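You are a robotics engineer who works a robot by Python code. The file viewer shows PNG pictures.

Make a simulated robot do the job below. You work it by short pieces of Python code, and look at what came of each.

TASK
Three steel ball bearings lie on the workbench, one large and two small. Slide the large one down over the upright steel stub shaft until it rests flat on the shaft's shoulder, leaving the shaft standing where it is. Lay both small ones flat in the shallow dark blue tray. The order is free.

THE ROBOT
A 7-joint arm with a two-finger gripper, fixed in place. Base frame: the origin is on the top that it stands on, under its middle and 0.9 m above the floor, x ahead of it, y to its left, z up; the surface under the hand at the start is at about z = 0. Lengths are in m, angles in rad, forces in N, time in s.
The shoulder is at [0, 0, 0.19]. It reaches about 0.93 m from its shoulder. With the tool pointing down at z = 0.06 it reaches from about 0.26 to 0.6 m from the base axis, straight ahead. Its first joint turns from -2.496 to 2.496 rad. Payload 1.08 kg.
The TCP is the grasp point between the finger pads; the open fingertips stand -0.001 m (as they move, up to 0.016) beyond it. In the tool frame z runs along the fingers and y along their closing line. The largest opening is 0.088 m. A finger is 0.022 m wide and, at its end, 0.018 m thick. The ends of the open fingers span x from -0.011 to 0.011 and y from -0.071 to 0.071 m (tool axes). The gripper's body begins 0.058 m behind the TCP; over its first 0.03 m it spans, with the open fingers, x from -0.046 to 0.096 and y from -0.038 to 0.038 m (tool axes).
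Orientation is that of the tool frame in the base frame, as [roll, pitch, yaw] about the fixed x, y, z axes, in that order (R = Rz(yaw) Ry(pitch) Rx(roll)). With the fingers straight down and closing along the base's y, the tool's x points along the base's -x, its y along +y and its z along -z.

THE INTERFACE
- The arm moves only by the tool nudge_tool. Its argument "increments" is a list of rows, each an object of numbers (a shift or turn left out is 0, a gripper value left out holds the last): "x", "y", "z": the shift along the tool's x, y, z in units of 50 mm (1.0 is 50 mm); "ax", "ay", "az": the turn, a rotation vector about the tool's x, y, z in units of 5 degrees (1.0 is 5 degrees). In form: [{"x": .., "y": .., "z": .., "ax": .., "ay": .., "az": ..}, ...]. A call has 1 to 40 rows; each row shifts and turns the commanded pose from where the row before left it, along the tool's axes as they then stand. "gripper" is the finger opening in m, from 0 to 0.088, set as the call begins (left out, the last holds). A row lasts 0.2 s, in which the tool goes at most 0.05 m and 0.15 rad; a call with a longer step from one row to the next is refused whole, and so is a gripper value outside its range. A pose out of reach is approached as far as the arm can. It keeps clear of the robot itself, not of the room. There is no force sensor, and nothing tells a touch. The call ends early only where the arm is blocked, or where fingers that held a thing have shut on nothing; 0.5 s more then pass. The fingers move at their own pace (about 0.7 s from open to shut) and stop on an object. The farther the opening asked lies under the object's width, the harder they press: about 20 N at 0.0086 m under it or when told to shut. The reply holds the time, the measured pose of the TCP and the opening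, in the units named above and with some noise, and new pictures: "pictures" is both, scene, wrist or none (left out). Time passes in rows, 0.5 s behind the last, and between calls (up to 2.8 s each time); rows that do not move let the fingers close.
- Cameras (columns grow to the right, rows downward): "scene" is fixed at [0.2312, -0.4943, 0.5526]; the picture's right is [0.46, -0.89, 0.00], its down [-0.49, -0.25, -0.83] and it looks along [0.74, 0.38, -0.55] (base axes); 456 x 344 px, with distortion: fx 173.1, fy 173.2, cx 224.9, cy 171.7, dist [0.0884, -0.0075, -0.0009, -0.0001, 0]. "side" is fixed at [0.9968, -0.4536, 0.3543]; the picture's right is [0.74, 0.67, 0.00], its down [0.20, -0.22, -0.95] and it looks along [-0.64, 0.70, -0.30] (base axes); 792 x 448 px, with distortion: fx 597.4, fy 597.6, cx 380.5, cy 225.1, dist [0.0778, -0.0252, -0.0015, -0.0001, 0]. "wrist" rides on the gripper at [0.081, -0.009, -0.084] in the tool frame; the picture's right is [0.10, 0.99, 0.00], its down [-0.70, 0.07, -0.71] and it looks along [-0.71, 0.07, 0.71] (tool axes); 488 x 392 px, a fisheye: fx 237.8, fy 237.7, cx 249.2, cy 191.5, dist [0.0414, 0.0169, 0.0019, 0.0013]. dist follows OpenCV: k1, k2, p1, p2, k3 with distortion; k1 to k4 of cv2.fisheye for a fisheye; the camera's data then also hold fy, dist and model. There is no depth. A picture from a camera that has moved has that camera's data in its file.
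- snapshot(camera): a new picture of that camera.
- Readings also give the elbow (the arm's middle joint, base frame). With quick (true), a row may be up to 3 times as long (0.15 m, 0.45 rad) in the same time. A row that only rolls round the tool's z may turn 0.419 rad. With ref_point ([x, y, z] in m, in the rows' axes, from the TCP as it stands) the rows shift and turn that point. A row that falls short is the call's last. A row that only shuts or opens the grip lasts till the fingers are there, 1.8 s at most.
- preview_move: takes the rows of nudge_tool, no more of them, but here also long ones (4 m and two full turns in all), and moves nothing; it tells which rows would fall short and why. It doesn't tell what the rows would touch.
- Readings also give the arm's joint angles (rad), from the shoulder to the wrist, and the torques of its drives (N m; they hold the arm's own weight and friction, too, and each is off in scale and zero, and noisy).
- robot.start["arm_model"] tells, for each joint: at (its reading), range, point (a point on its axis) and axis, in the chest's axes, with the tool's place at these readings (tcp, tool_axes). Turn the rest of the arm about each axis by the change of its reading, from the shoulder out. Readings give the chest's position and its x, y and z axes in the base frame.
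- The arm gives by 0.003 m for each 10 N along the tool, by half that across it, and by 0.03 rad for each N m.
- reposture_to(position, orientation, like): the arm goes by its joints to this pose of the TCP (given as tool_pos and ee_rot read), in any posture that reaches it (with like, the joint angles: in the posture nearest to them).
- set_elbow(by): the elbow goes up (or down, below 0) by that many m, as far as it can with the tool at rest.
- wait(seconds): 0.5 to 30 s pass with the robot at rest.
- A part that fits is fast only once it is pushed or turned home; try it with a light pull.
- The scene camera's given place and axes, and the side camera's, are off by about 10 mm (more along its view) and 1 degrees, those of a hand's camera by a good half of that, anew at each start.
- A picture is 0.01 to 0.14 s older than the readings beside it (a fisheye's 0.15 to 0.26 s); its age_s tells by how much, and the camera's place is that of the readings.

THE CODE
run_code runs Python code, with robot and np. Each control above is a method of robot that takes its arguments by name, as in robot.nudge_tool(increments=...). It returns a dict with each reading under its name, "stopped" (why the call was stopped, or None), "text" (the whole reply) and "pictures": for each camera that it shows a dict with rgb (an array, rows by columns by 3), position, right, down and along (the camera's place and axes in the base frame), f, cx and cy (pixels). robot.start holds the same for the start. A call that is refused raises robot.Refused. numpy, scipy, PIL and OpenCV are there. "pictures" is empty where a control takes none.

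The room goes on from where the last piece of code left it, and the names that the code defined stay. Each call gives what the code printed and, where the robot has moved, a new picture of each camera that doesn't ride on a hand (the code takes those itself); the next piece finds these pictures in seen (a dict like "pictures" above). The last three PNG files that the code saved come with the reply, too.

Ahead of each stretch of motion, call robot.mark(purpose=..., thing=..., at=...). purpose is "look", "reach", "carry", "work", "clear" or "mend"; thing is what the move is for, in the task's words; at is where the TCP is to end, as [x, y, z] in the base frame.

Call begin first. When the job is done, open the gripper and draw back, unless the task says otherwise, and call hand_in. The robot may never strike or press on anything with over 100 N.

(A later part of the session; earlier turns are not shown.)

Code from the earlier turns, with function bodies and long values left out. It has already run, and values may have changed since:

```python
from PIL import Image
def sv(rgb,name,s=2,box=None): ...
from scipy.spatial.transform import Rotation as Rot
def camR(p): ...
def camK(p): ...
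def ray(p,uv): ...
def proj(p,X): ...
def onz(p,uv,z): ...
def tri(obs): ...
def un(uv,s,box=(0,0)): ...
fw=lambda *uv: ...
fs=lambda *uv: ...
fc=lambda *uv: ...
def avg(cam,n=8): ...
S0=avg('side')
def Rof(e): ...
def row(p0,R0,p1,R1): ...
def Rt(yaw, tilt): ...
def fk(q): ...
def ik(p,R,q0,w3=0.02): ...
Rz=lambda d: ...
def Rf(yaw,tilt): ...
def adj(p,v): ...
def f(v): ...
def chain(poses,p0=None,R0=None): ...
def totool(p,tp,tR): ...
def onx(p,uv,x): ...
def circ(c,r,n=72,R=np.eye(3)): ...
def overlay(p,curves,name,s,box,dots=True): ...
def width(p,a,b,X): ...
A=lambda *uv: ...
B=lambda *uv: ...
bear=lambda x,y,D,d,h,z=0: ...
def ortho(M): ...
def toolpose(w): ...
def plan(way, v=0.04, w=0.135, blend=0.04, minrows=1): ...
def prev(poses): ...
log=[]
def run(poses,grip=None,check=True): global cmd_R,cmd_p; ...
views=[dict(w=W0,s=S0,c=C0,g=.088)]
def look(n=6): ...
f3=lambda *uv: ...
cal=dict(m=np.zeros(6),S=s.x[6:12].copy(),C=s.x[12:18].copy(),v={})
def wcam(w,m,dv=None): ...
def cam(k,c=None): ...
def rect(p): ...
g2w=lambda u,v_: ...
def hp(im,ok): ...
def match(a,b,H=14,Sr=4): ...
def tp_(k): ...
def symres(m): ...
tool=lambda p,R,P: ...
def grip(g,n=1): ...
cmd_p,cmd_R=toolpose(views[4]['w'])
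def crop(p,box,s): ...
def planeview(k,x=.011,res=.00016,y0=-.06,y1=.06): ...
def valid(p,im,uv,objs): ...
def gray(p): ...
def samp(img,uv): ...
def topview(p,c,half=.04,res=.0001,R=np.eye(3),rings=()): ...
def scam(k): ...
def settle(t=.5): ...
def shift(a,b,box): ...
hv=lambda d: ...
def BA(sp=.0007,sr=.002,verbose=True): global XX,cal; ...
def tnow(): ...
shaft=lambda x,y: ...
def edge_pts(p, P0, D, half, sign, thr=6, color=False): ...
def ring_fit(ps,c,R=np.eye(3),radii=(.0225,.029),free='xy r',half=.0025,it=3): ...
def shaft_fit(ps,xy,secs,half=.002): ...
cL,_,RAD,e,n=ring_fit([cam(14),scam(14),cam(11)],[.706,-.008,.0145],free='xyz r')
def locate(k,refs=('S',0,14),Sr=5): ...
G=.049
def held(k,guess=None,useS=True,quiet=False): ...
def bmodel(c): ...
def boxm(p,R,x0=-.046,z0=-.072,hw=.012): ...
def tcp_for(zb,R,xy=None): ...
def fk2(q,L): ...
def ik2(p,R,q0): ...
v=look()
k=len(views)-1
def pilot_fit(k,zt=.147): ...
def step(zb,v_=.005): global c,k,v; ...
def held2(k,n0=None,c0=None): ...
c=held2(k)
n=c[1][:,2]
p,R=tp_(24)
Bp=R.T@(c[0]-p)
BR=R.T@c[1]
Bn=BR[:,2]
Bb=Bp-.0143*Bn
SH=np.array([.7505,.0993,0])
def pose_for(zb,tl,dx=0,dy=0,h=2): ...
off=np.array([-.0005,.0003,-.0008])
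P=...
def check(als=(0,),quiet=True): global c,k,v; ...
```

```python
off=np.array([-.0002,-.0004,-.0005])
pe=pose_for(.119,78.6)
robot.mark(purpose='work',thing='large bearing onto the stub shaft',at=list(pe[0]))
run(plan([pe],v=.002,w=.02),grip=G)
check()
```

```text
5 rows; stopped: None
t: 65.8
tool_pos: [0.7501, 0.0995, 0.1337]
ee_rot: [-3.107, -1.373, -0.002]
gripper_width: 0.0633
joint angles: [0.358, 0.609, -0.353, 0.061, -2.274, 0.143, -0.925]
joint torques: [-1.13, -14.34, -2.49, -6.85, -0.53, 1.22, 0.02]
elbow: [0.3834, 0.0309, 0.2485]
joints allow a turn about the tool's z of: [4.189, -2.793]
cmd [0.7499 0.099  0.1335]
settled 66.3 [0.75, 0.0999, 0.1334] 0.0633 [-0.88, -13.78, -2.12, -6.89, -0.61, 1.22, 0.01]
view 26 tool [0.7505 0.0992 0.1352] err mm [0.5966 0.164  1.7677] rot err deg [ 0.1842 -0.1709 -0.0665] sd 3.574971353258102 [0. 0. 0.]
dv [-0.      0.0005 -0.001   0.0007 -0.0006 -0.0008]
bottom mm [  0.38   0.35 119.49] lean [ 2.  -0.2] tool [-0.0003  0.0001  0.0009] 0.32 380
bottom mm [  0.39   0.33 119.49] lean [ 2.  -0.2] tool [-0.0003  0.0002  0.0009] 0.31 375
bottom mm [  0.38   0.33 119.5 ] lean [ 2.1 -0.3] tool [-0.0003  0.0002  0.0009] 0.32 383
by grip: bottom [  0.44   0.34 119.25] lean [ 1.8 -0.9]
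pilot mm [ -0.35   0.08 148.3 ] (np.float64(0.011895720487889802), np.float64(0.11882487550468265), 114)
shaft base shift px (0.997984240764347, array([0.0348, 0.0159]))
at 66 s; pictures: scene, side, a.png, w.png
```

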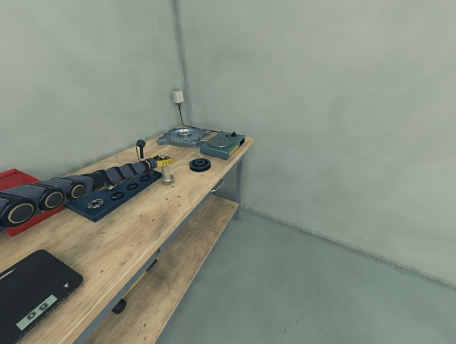

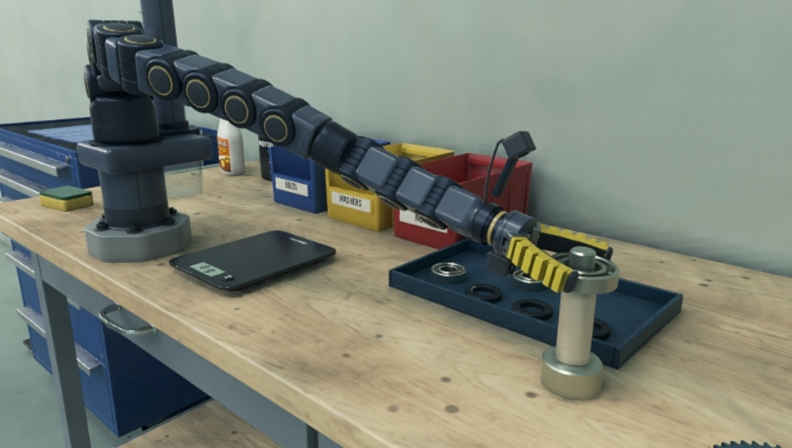

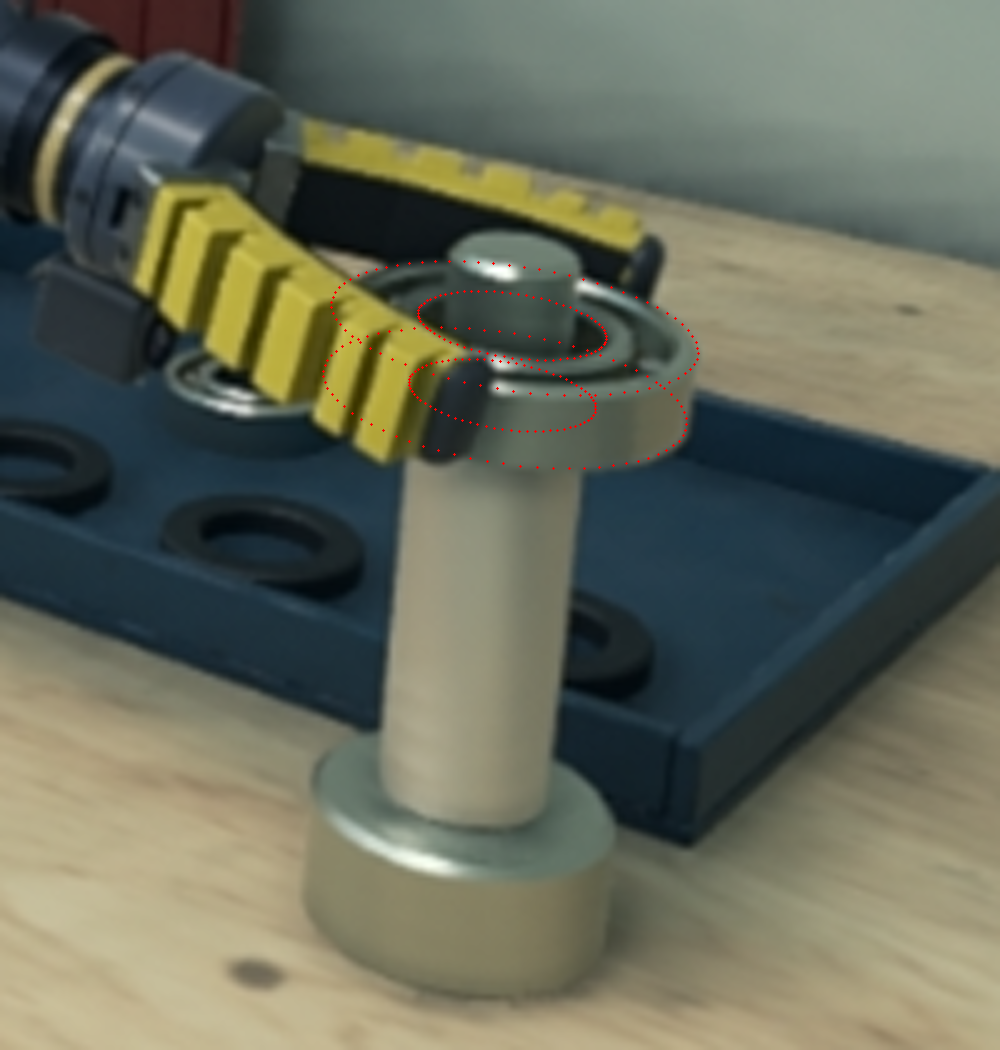

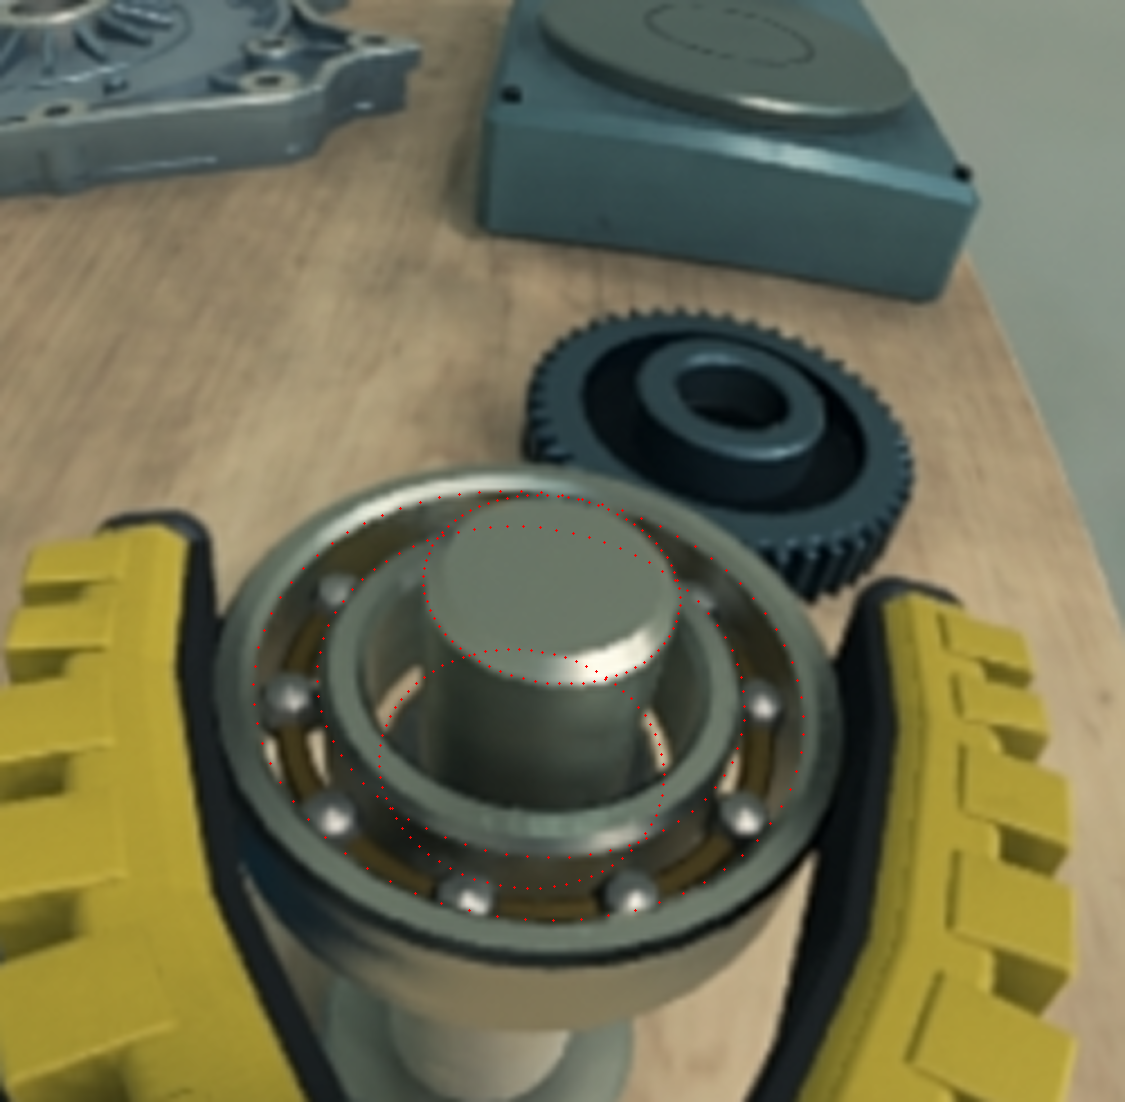

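```python
off=np.array([-.0012,-.0006,-.0005])
P=[pose_for(.119,78.8),pose_for(.1187,79.0),pose_for(.1178,79.3),pose_for(.1166,79.5),pose_for(.1155,79.7)]
robot.mark(purpose='work',thing='large bearing onto the stub shaft',at=list(P[-1][0]))
run(P,grip=G)
check()
```

```text
5 rows; stopped: None
t: 67.6
tool_pos: [0.7498, 0.1003, 0.1301]
ee_rot: [-3.104, -1.394, -0.006]
gripper_width: 0.0633
joint angles: [0.354, 0.611, -0.351, 0.066, -2.36, 0.152, -0.841]
joint torques: [-1.13, -12.99, -2.16, -6.11, -0.68, 1.17, -0.03]
elbow: [0.3837, 0.0311, 0.2469]
joints allow a turn about the tool's z of: [4.014, -2.793]
cmd [0.7487 0.0988 0.13  ]
settled 68.1 [0.7498, 0.1003, 0.1299] 0.0628 [-1.22, -12.3, -2.19, -5.69, -0.55, 1.04, 0.02]
view 27 tool [0.7503 0.0997 0.1316] err mm [1.6321 0.9319 1.6067] rot err deg [ 0.3549 -0.3055 -0.0503] sd 6.871941256736697 [0. 0. 0.]
dv [-0.0012 -0.0004 -0.0002 -0.0001  0.0001 -0.0009]
bottom mm [ -0.22   0.05 116.41] lean [0.1 0. ] tool [-0.0005  0.      0.0013] 0.32 328
bottom mm [ -0.51   0.06 116.59] lean [0.7 0.1] tool [-0.0003 -0.      0.0011] 0.33 329
bottom mm [ -0.53   0.07 116.62] lean [0.7 0.1] tool [-0.0003 -0.      0.0011] 0.35 335
by grip: bottom [ -0.68   0.03 116.42] lean [ 0.6 -1.1]
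pilot mm [  0.04  -0.31 148.3 ] (np.float64(0.012032901083243973), np.float64(0.15279129974228067), 120)
shaft base shift px (0.9977549047576973, array([ 0.0082, -0.0045]))
at 68 s; pictures: scene, side, a.png, w.png
```

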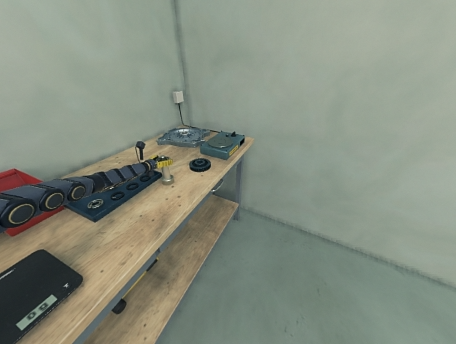

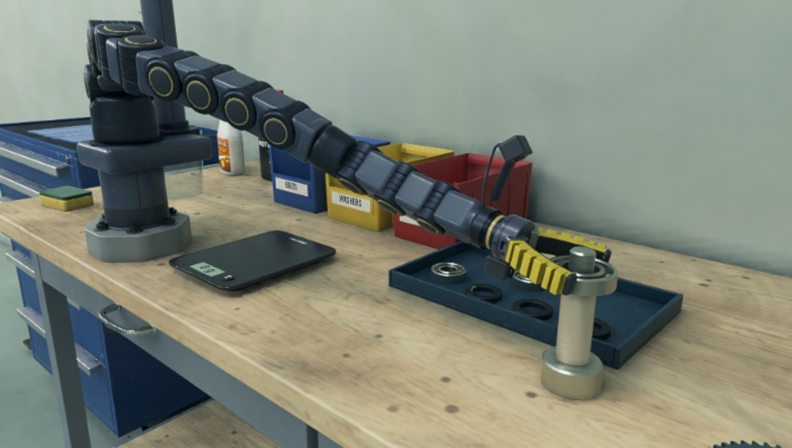

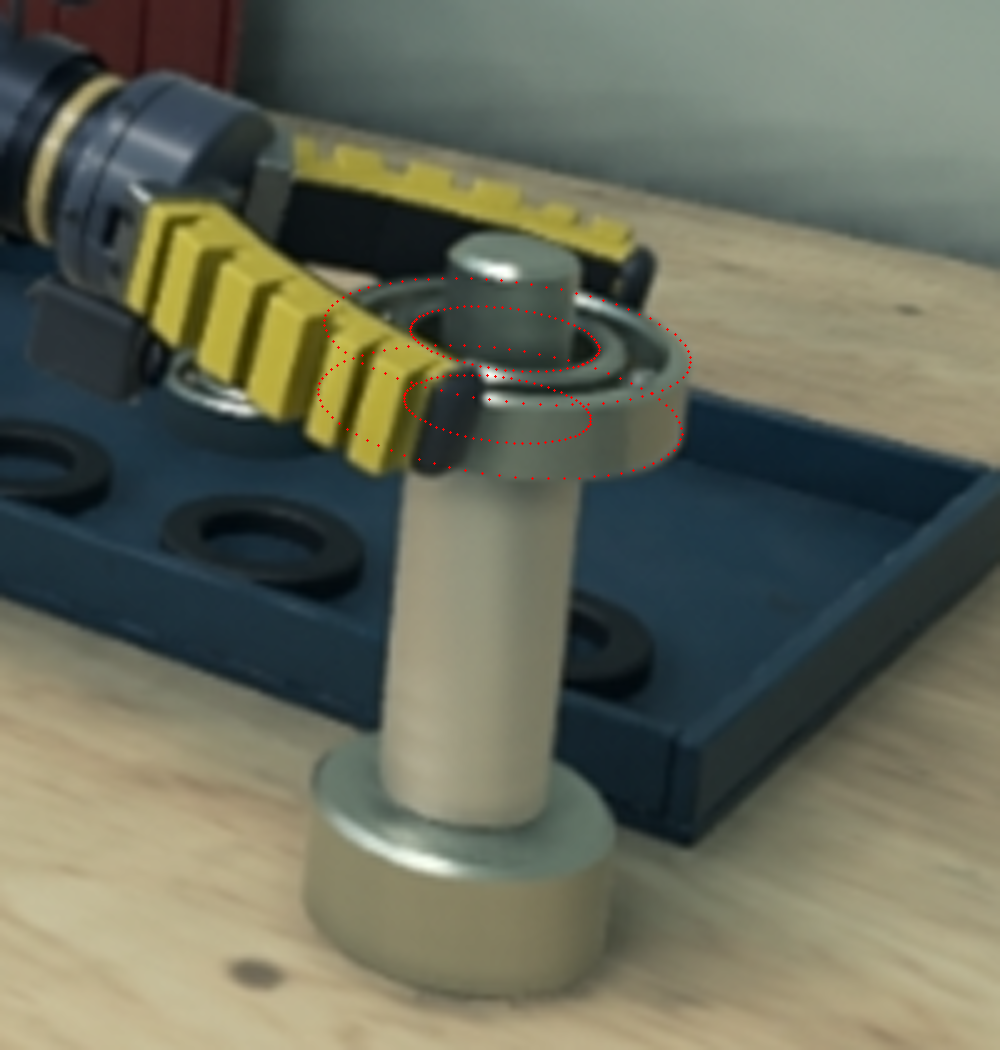

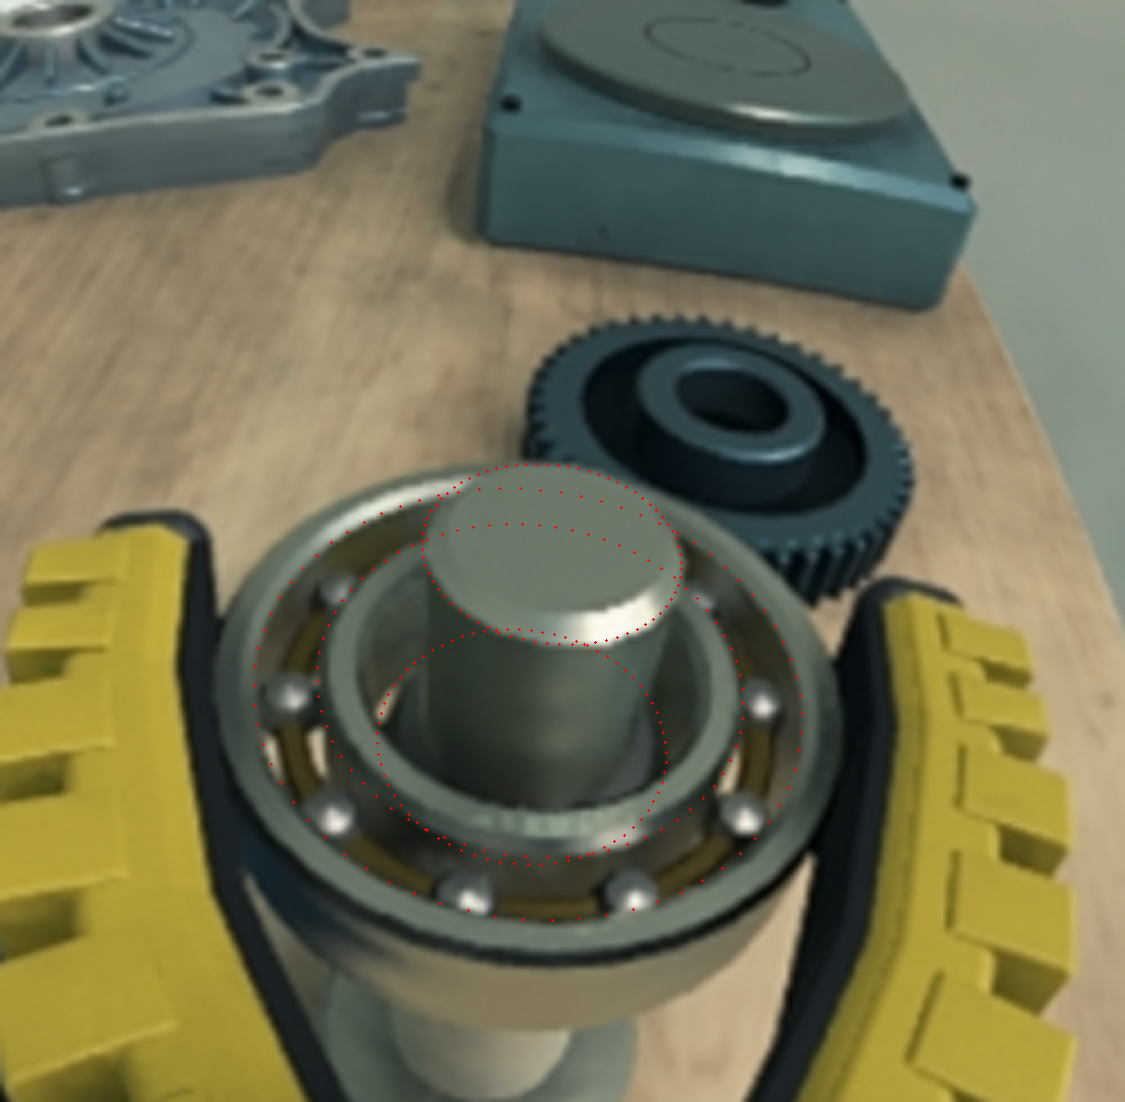

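```python
off=np.array([-.0008,-.0006,-.0005])
pe=pose_for(.098,79.6)
robot.mark(purpose='work',thing='large bearing onto the stub shaft',at=list(pe[0]))
run(plan([pe],v=.003),grip=G)
check()
```

```text
8 rows; stopped: None
t: 70.0
tool_pos: [0.7486, 0.1001, 0.1104]
ee_rot: [-3.104, -1.393, -0.004]
gripper_width: 0.0628
joint angles: [0.29, 0.621, -0.305, 0.066, -2.454, 0.155, -0.749]
joint torques: [-1.28, -14.44, -1.87, -6.79, -0.63, 1.5, 0.0]
elbow: [0.3863, 0.0369, 0.2304]
joints allow a turn about the tool's z of: [3.84, -2.793]
cmd [0.7491 0.0988 0.1125]
settled 70.5 [0.7487, 0.1001, 0.1107] 0.0628 [-0.72, -14.37, -2.24, -6.86, -0.56, 1.48, -0.02]
view 28 tool [0.749  0.1    0.1116] err mm [-0.0587  1.1422 -0.9019] rot err deg [ 0.2804 -0.3088 -0.1016] sd 3.9873272689434383 [0. 0. 0.]
dv [ 0.0004  0.0001  0.0003 -0.0001 -0.0005  0.    ]
bottom mm [-0.05  0.78 97.4 ] lean [-0.2 -0.3] tool [0.    0.    0.001] 0.3 330
bottom mm [-0.05  0.79 97.41] lean [-0.2 -0.2] tool [ 0.    -0.     0.001] 0.31 330
bottom mm [-0.05  0.78 97.42] lean [-0.2 -0.1] tool [ 0.    -0.     0.001] 0.32 330
by grip: bottom [-0.39  0.66 96.89] lean [ 0.7 -1. ]
pilot mm [ -0.31  -0.24 148.3 ] (np.float64(0.012111296987044131), np.float64(0.2618840446575914), 118)
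shaft base shift px (0.9929764537194399, array([-0.131 , -0.0707]))
at 71 s; pictures: scene, side, a.png, w.png
```

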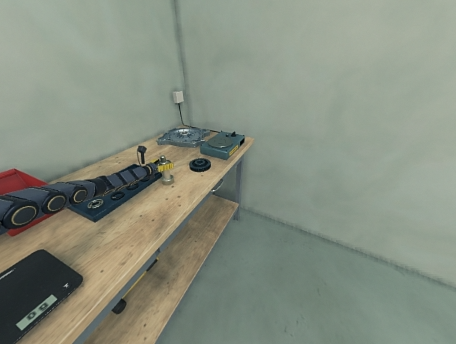

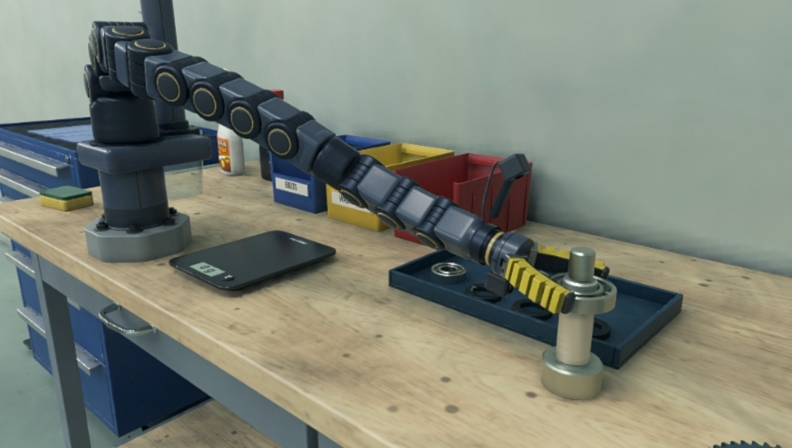

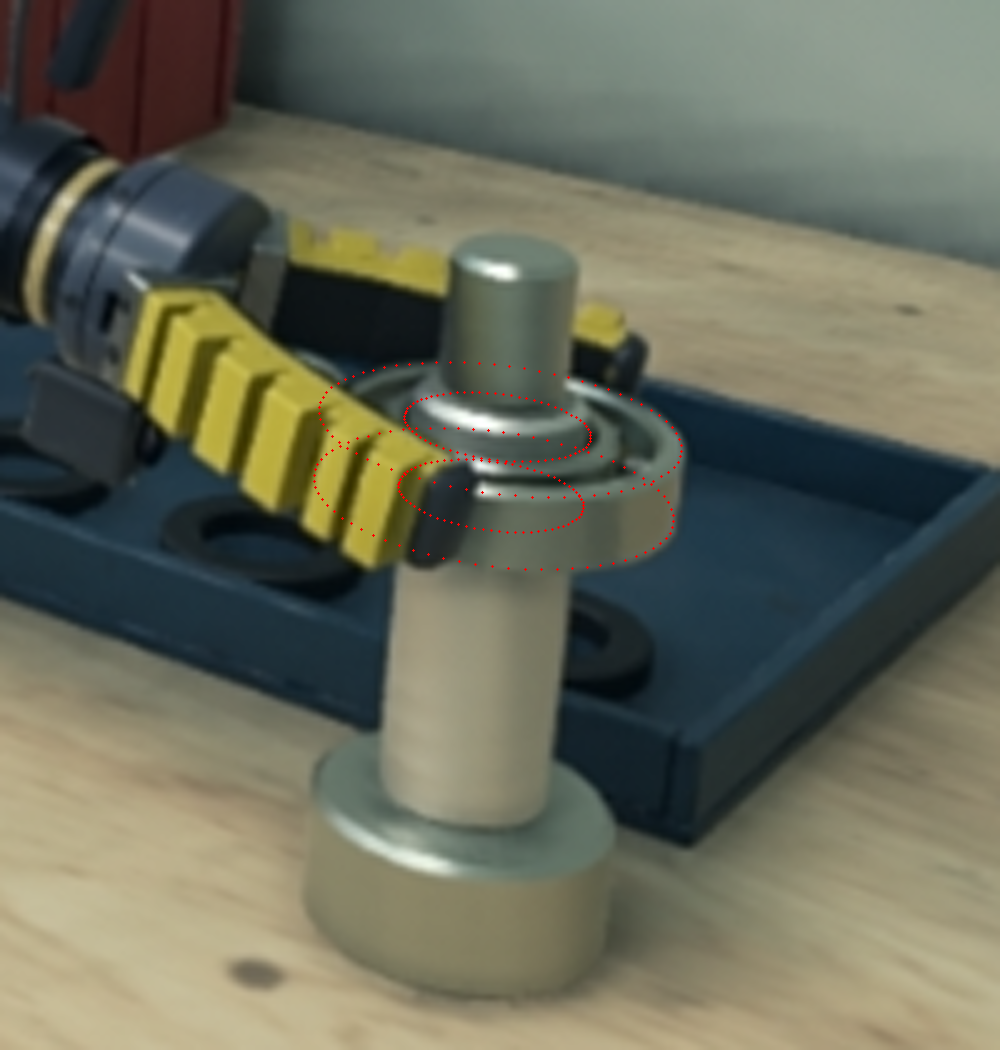

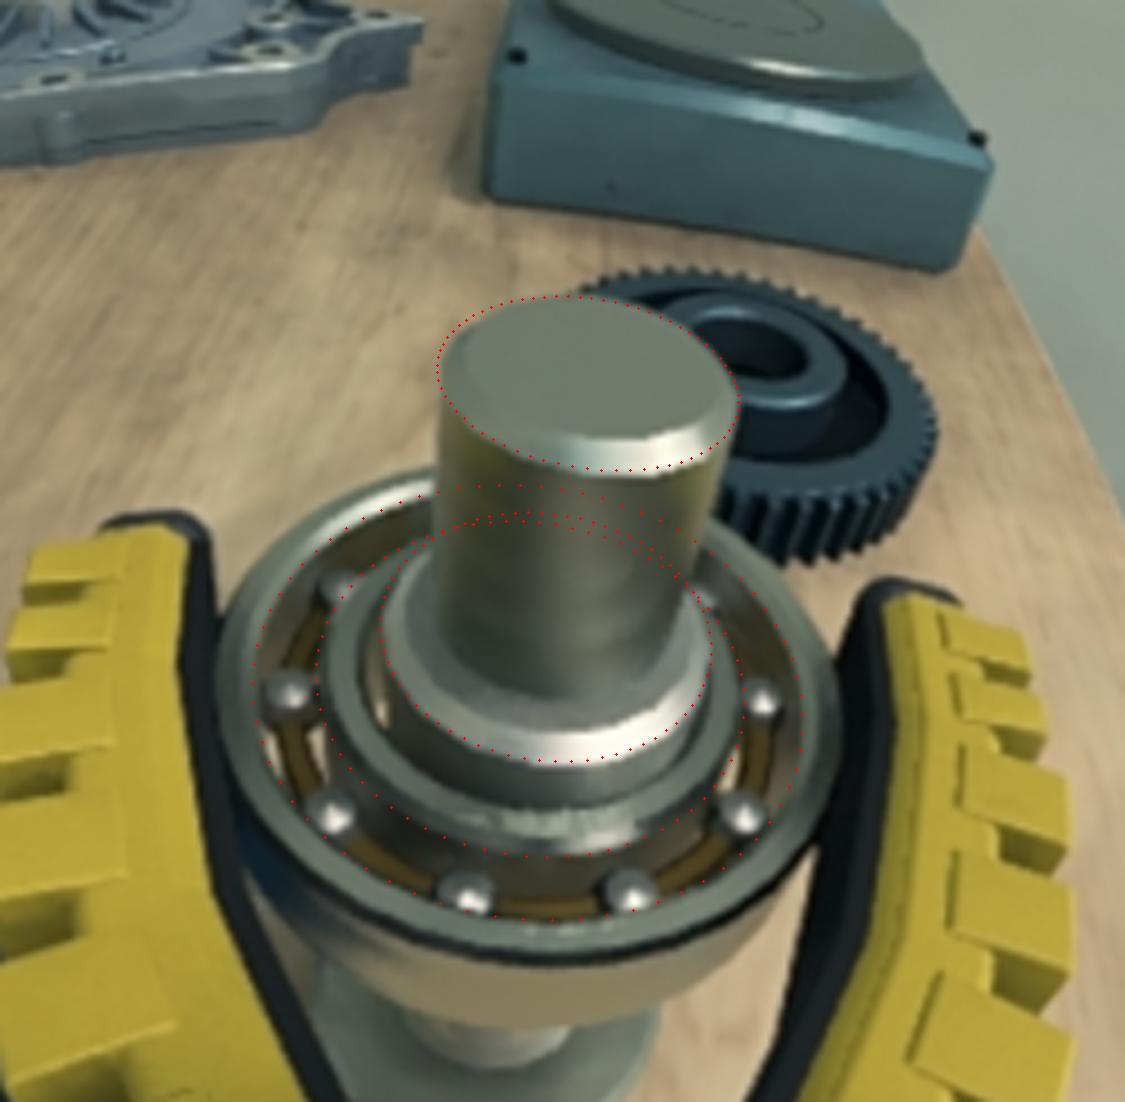

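```python
off=np.array([-.0008,-.0012,-.0002])
for h in (0,2):
  for tl in (79.6,78,76.5,75):
    P=[pose_for(z,79.6+(tl-79.6)*max(0,(.06-z)/.03),h=2+(h-2)*min(1,(.098-z)/.04)) for z in (.09,.08,.07,.06,.05,.045,.04,.036,.033,.030)]
    q=np.array(log[-1]['joint angles'])
    for p_,R_ in P:q,e=ik2(p_,R_,q)
    print(h,tl,prev(P)[:140],q.round(2),round(e,4))
pe=pose_for(.058,79.2,h=1.5)
robot.mark(purpose='work',thing='large bearing onto the stub shaft',at=list(pe[0]))
run(plan([pe],v=.0045),grip=G)
check()
```

```text
0 79.6 would fall short: row 8, 10 (row 8: joint 2 at its end (1 is at the shoulder); short by 0.004 m and 0.0 rad; no clear posture reaches the la [-0.17  0.65 -0.01  0.07 -2.75  0.15 -0.32] 0.0043
0 78 would fall short: row 9 (row 9: joint 2 at its end (1 is at the shoulder); short by 0.004 m and 0.0 rad; no clear posture reaches the last p [-0.17  0.65 -0.01  0.06 -2.71  0.14 -0.36] 0.0034
0 76.5 would fall short: row 10 (row 10: joint 2 at its end (1 is at the shoulder); short by 0.005 m and 0.0 rad; no clear posture reaches the last [-0.17  0.65 -0.01  0.06 -2.67  0.13 -0.4 ] 0.0026
0 75 would fall short: row 10 (row 10: joint 2 at its end (1 is at the shoulder); short by 0.003 m and 0.0 rad; no clear posture reaches the last [-0.17  0.65 -0.01  0.05 -2.61  0.12 -0.46] 0.0019
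2 79.6 would fall short: row 8, 10 (row 8: joint 2, 5 at its end (1 is at the shoulder); short by 0.004 m and 0.0 rad; no clear posture reaches the [-0.16  0.65 -0.    0.07 -2.85  0.15 -0.24] 0.0038
2 78 would fall short: row 10 (row 10: joint 2 at its end (1 is at the shoulder); short by 0.004 m and 0.0 rad; no clear posture reaches the last [-0.16  0.65 -0.    0.06 -2.82  0.14 -0.27] 0.0029
2 76.5 would fall short: row 10 (row 10: joint 2 at its end (1 is at the shoulder); short by 0.003 m and 0.0 rad; no clear posture reaches the last [-0.16  0.65 -0.    0.06 -2.79  0.12 -0.3 ] 0.002
2 75 every row is in reach [-0.16  0.65 -0.    0.05 -2.74  0.11 -0.35] 0.0013
11 rows; stopped: None
t: 73.0
tool_pos: [0.7499, 0.0982, 0.0722]
ee_rot: [-3.123, -1.387, 0.008]
gripper_width: 0.0628
joint angles: [0.12, 0.644, -0.192, 0.059, -2.609, 0.157, -0.574]
joint torques: [-0.89, -13.68, -0.54, -6.07, -0.41, 1.57, 0.01]
elbow: [0.3864, 0.0483, 0.2039]
joints allow a turn about the tool's z of: [3.665, -2.793]
cmd [0.7492 0.0982 0.0728]
settled 73.5 [0.7483, 0.0983, 0.0731] 0.0628 [-0.81, -15.4, -1.33, -6.43, -0.39, 1.75, 0.0]
view 29 tool [0.7495 0.0986 0.0736] err mm [0.3312 0.338  0.8353] rot err deg [ 0.1434 -0.3093  0.0141] sd 3.3682705877943655 [0. 0. 0.]
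dv [-0.0002 -0.0001 -0.0002  0.0001 -0.001  -0.0007]
bottom mm [ 0.47 -0.82 58.36] lean [-0.4 -1.1] tool [-0.0005  0.0003  0.0016] 0.29 299
bottom mm [ 0.45 -0.83 58.37] lean [-0.4 -1.1] tool [-0.0005  0.0003  0.0016] 0.31 300
bottom mm [ 0.45 -0.83 58.36] lean [-0.4 -1.1] tool [-0.0005  0.0003  0.0016] 0.32 298
by grip: bottom [-0.54 -0.94 58.49] lean [ 1.  -0.8]
no pilot fit
shaft base shift px (0.951406863844722, array([-0.7762, -0.2586]))
at 73 s; pictures: scene, side, a.png, w.png
```

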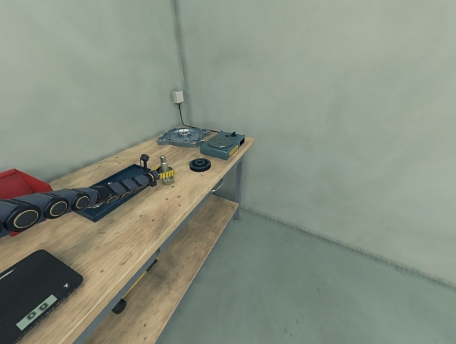

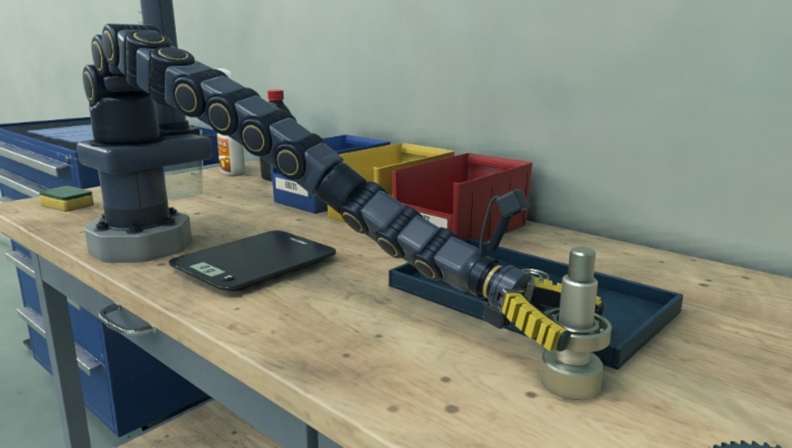

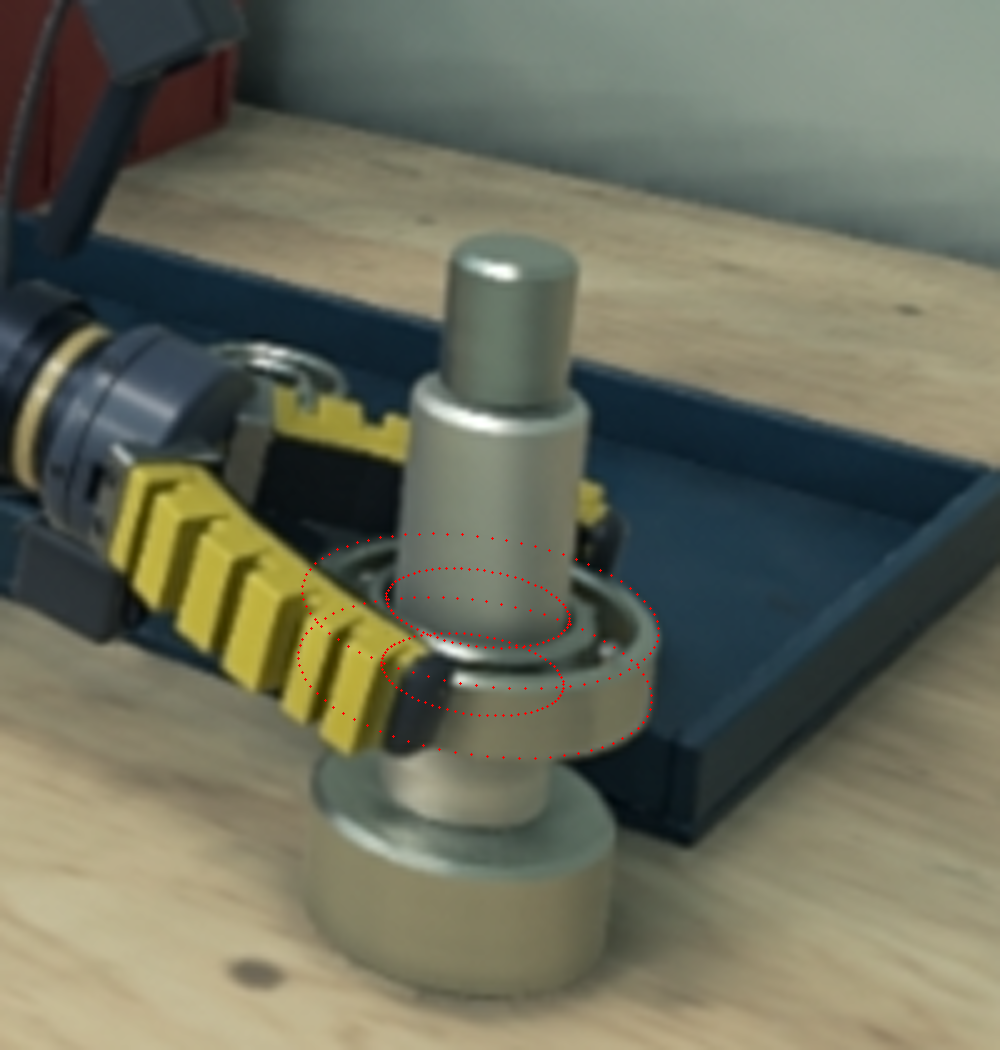

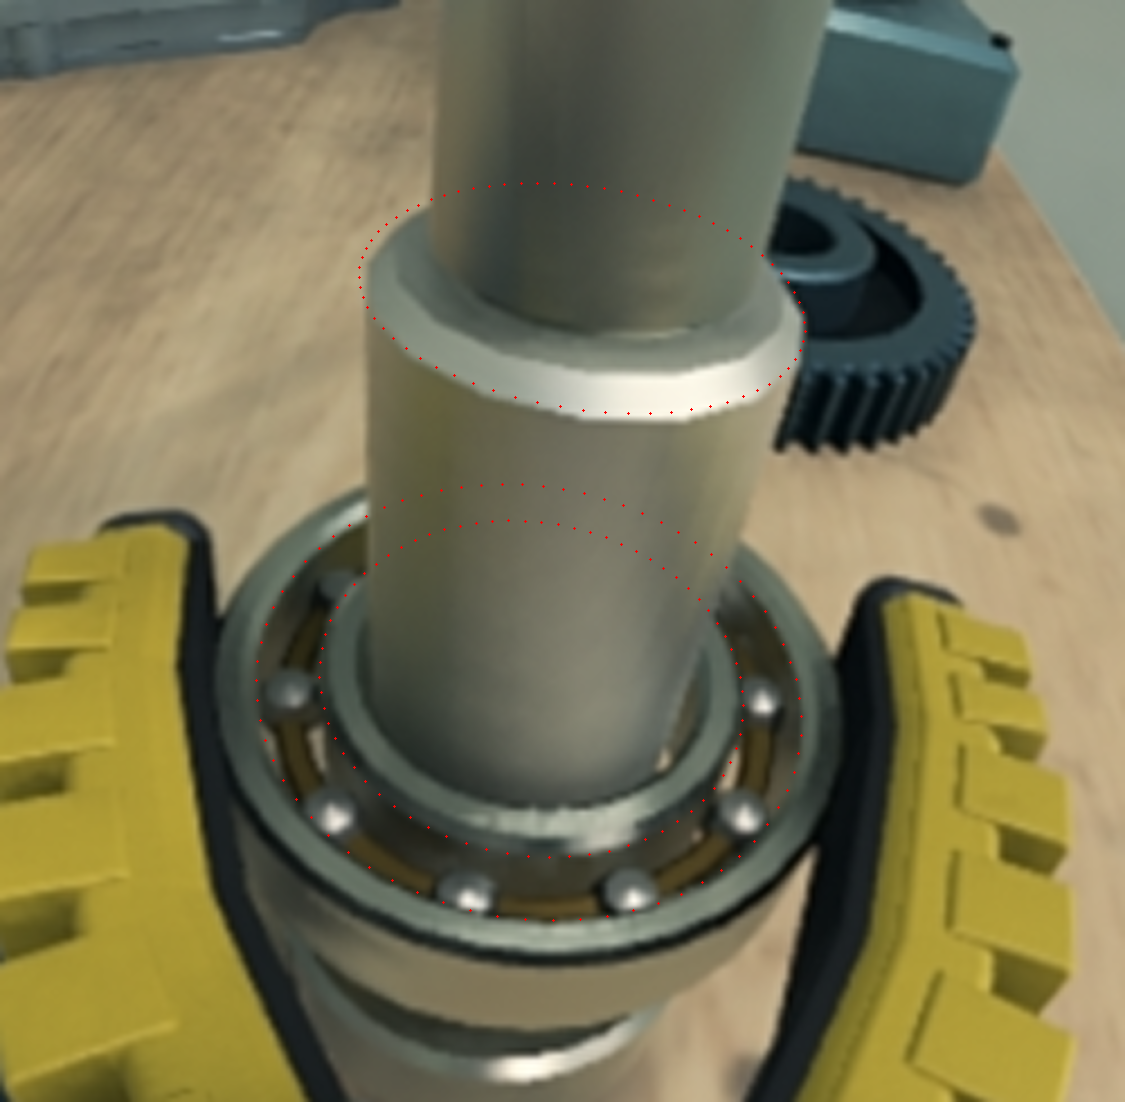

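```python
off=np.array([-.0016,-.0007,-.0004])
pe=pose_for(.0315,75.3,h=2.5)
robot.mark(purpose='work',thing='large bearing onto the stub shaft',at=list(pe[0]))
if run(plan([pe],v=.004),grip=G): check()
print('shaft top shift px',shift(S0,v['s'],(562,242,602,278))[:2])
```

```text
9 rows; stopped: None
t: 75.5
tool_pos: [0.7493, 0.1001, 0.0466]
ee_rot: [-3.133, -1.32, 0.031]
gripper_width: 0.0628
joint angles: [-0.086, 0.653, -0.056, 0.047, -2.695, 0.119, -0.424]
joint torques: [-1.64, -13.98, -1.32, -6.04, -0.3, 1.02, 0.07]
elbow: [0.384, 0.0622, 0.1943]
joints allow a turn about the tool's z of: [3.491, -2.793]
cmd [0.7494 0.0988 0.0461]
settled 76.0 [0.7493, 0.1004, 0.0466] 0.0628 [-1.06, -12.14, -1.29, -4.17, -0.23, 0.79, -0.01]
view 30 tool [0.7493 0.1003 0.0475] err mm [-0.1344  1.5223  1.4398] rot err deg [ 0.0897 -0.4545 -0.0588] sd 4.776762192727946 [0. 0. 0.]
dv [ 0.0006 -0.0007 -0.0001 -0.     -0.0005 -0.0005]
bottom mm [ 0.18  0.22 32.31] lean [ 2.7 -0.1] tool [-0.0005  0.0002  0.0017] 0.29 294
bottom mm [ 0.22  0.2  32.33] lean [ 2.6 -0.1] tool [-0.0004  0.0002  0.0017] 0.29 292
bottom mm [-0.03  0.24 32.41] lean [ 3.1 -0.1] tool [-0.0004  0.0001  0.0016] 0.3 288
by grip: bottom [-1.05  0.14 32.47] lean [ 4.8 -0.6]
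no pilot fit
shaft base shift px (0.8538526217635778, array([4.4375, 5.0677]))
shaft top shift px (0.9948720976652312, array([0.1335, 0.0344]))
at 76 s; pictures: scene, side, a.png, w.png
```

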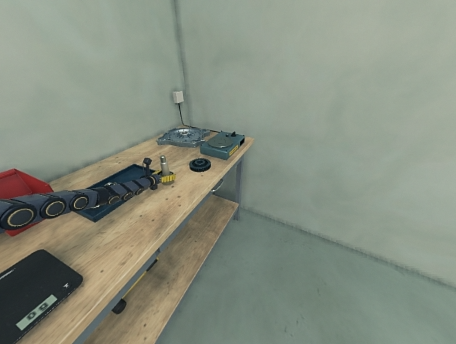

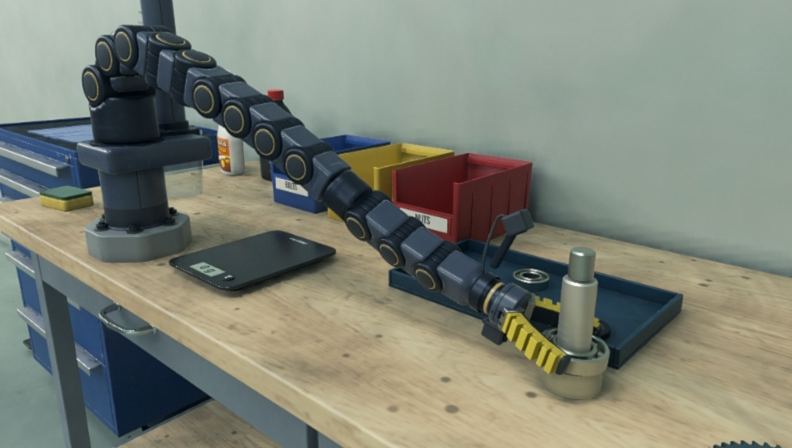

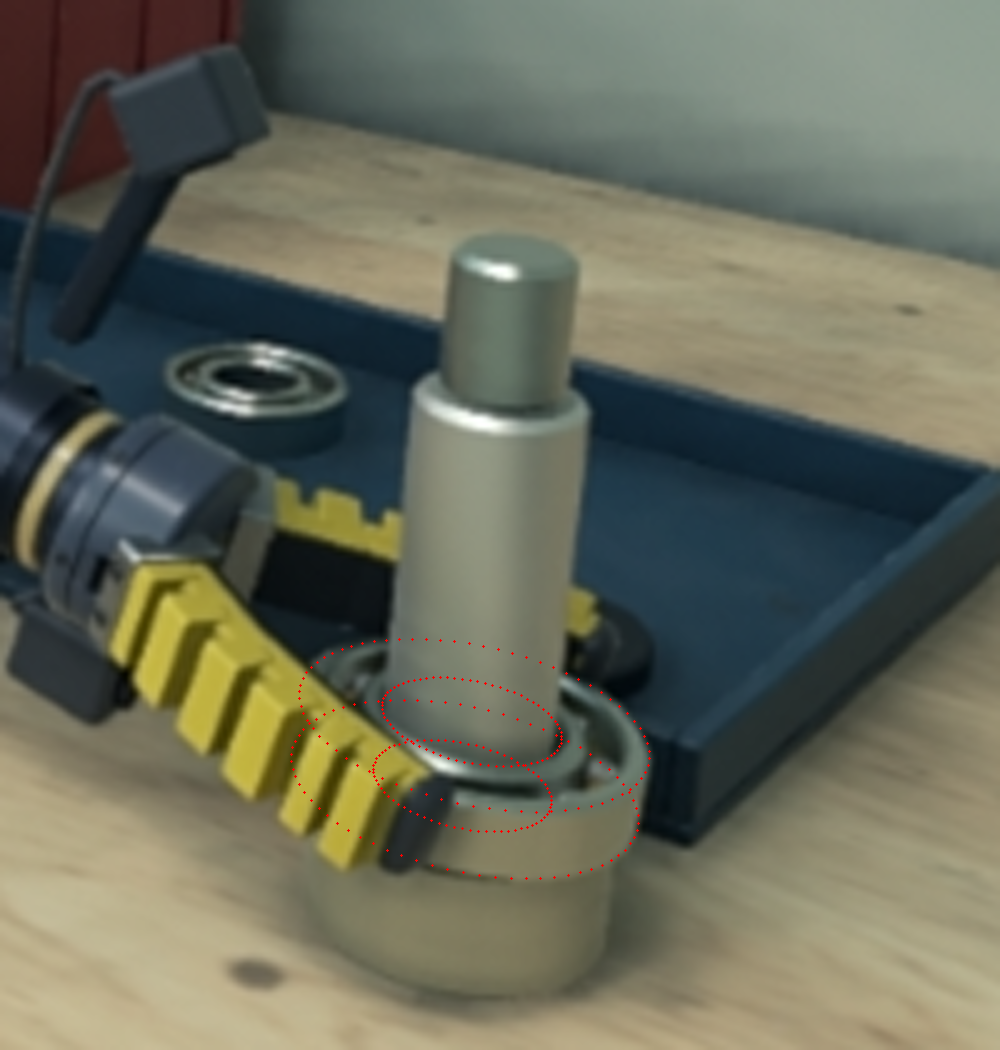

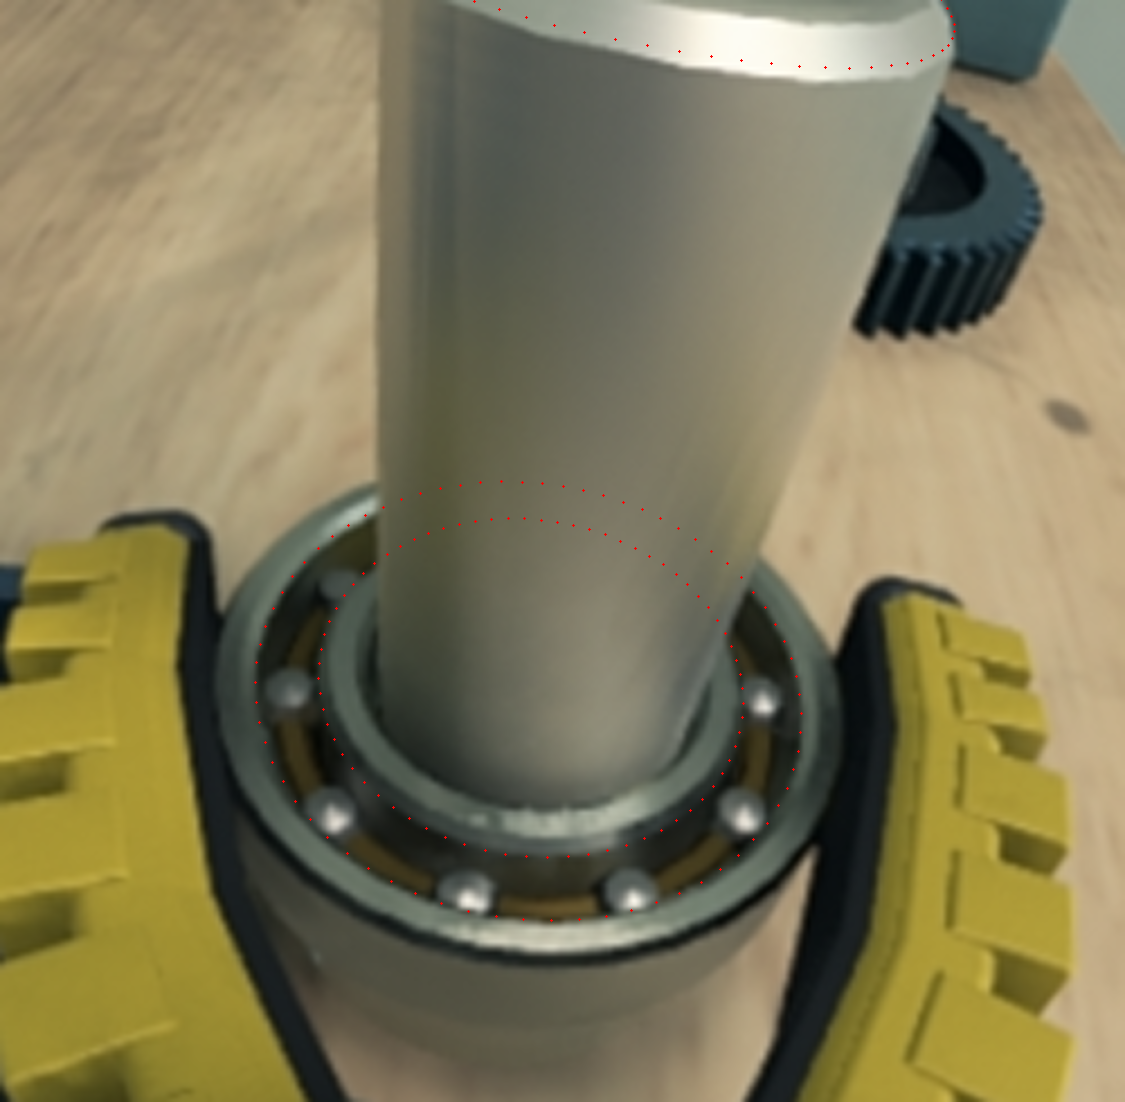

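```python
end=np.array([.65,.08,.15])
robot.mark(purpose='clear',thing='large bearing',at=list(end))
P=plan([(cmd_p+[-.06,-.002,.04],Rf(1,68)),(end,Rf(-2,55))],v=.025,w=.1,blend=.03)
print(prev(P))
grip(.078)
run(P,grip=.078)
settle();v=look();k=len(views)-1
for nm,c0,rad in (('large',[*SH[:2],.0445],RAD),):
    c=ring_fit([scam(k)],c0,radii=rad,free='z',it=4);print(nm,c[0],c[3:])
    c2=ring_fit([scam(k)],c[0],radii=rad,free='xzt',it=4);print(c2[0],np.degrees(c2[1][:2,2]),c2[3:])
print('shaft top shift px',shift(S0,v['s'],(562,242,602,278))[:2])
Image.fromarray(np.hstack([crop(v['s'],(525,310,625,410),7),overlay(scam(k),bear(*SH[:2],.068,.035,.015,.030)+[circ(SH,.03)],None,7,(525,310,625,410))])).save('a.png')
sv(255*(v['s']['rgb']/255)**.75,'b.png',4,(380,225,700,410))
sv(np.clip(np.abs(v['s']['rgb']-S0['rgb'])*3,0,255),'c.png',1.5)
```

```text
every row is in reach
1 rows; stopped: None
t: 76.5
tool_pos: [0.75, 0.0998, 0.0461]
ee_rot: [-3.13, -1.322, 0.033]
gripper_width: 0.0787
joint angles: [-0.087, 0.654, -0.054, 0.044, -2.693, 0.117, -0.428]
joint torques: [-1.16, -10.56, -0.58, -2.47, -0.19, 0.49, 0.02]
elbow: [0.3878, 0.0596, 0.1931]
joints allow a turn about the tool's z of: [3.491, -2.793]
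cmd [0.7494 0.0988 0.0461]
8 rows; stopped: None
t: 78.6
tool_pos: [0.6499, 0.079, 0.151]
ee_rot: [-3.131, -0.96, -0.044]
gripper_width: 0.0787
joint angles: [0.098, 0.361, -0.265, 0.326, -2.321, 0.084, -0.361]
joint torques: [-1.4, -8.91, 1.16, -1.96, -0.02, 0.45, -0.03]
elbow: [0.3518, 0.076, 0.4071]
joints allow a turn about the tool's z of: [4.538, -2.618]
cmd [0.65 0.08 0.15]
settled 79.1 [0.6499, 0.0795, 0.1507] 0.0787 [-1.09, -9.6, 0.91, -1.91, -0.13, 0.39, 0.03]
view 31 tool [0.651  0.0806 0.152 ] err mm [1.0177 0.6071 1.9733] rot err deg [ 0.2609 -0.1703 -0.0144] sd 5.726580977331567 [0. 0. 0.]
large [0.7505 0.0993 0.0451] (np.float64(0.27778816027807396), 184)
[0.7507 0.0993 0.045 ] [0.0174 0.0898] (np.float64(0.3046440622720883), 185)
shaft top shift px (0.9947105909719607, array([0.162 , 0.0347]))
at 79 s; pictures: scene, side, a.png, b.png, c.png
```

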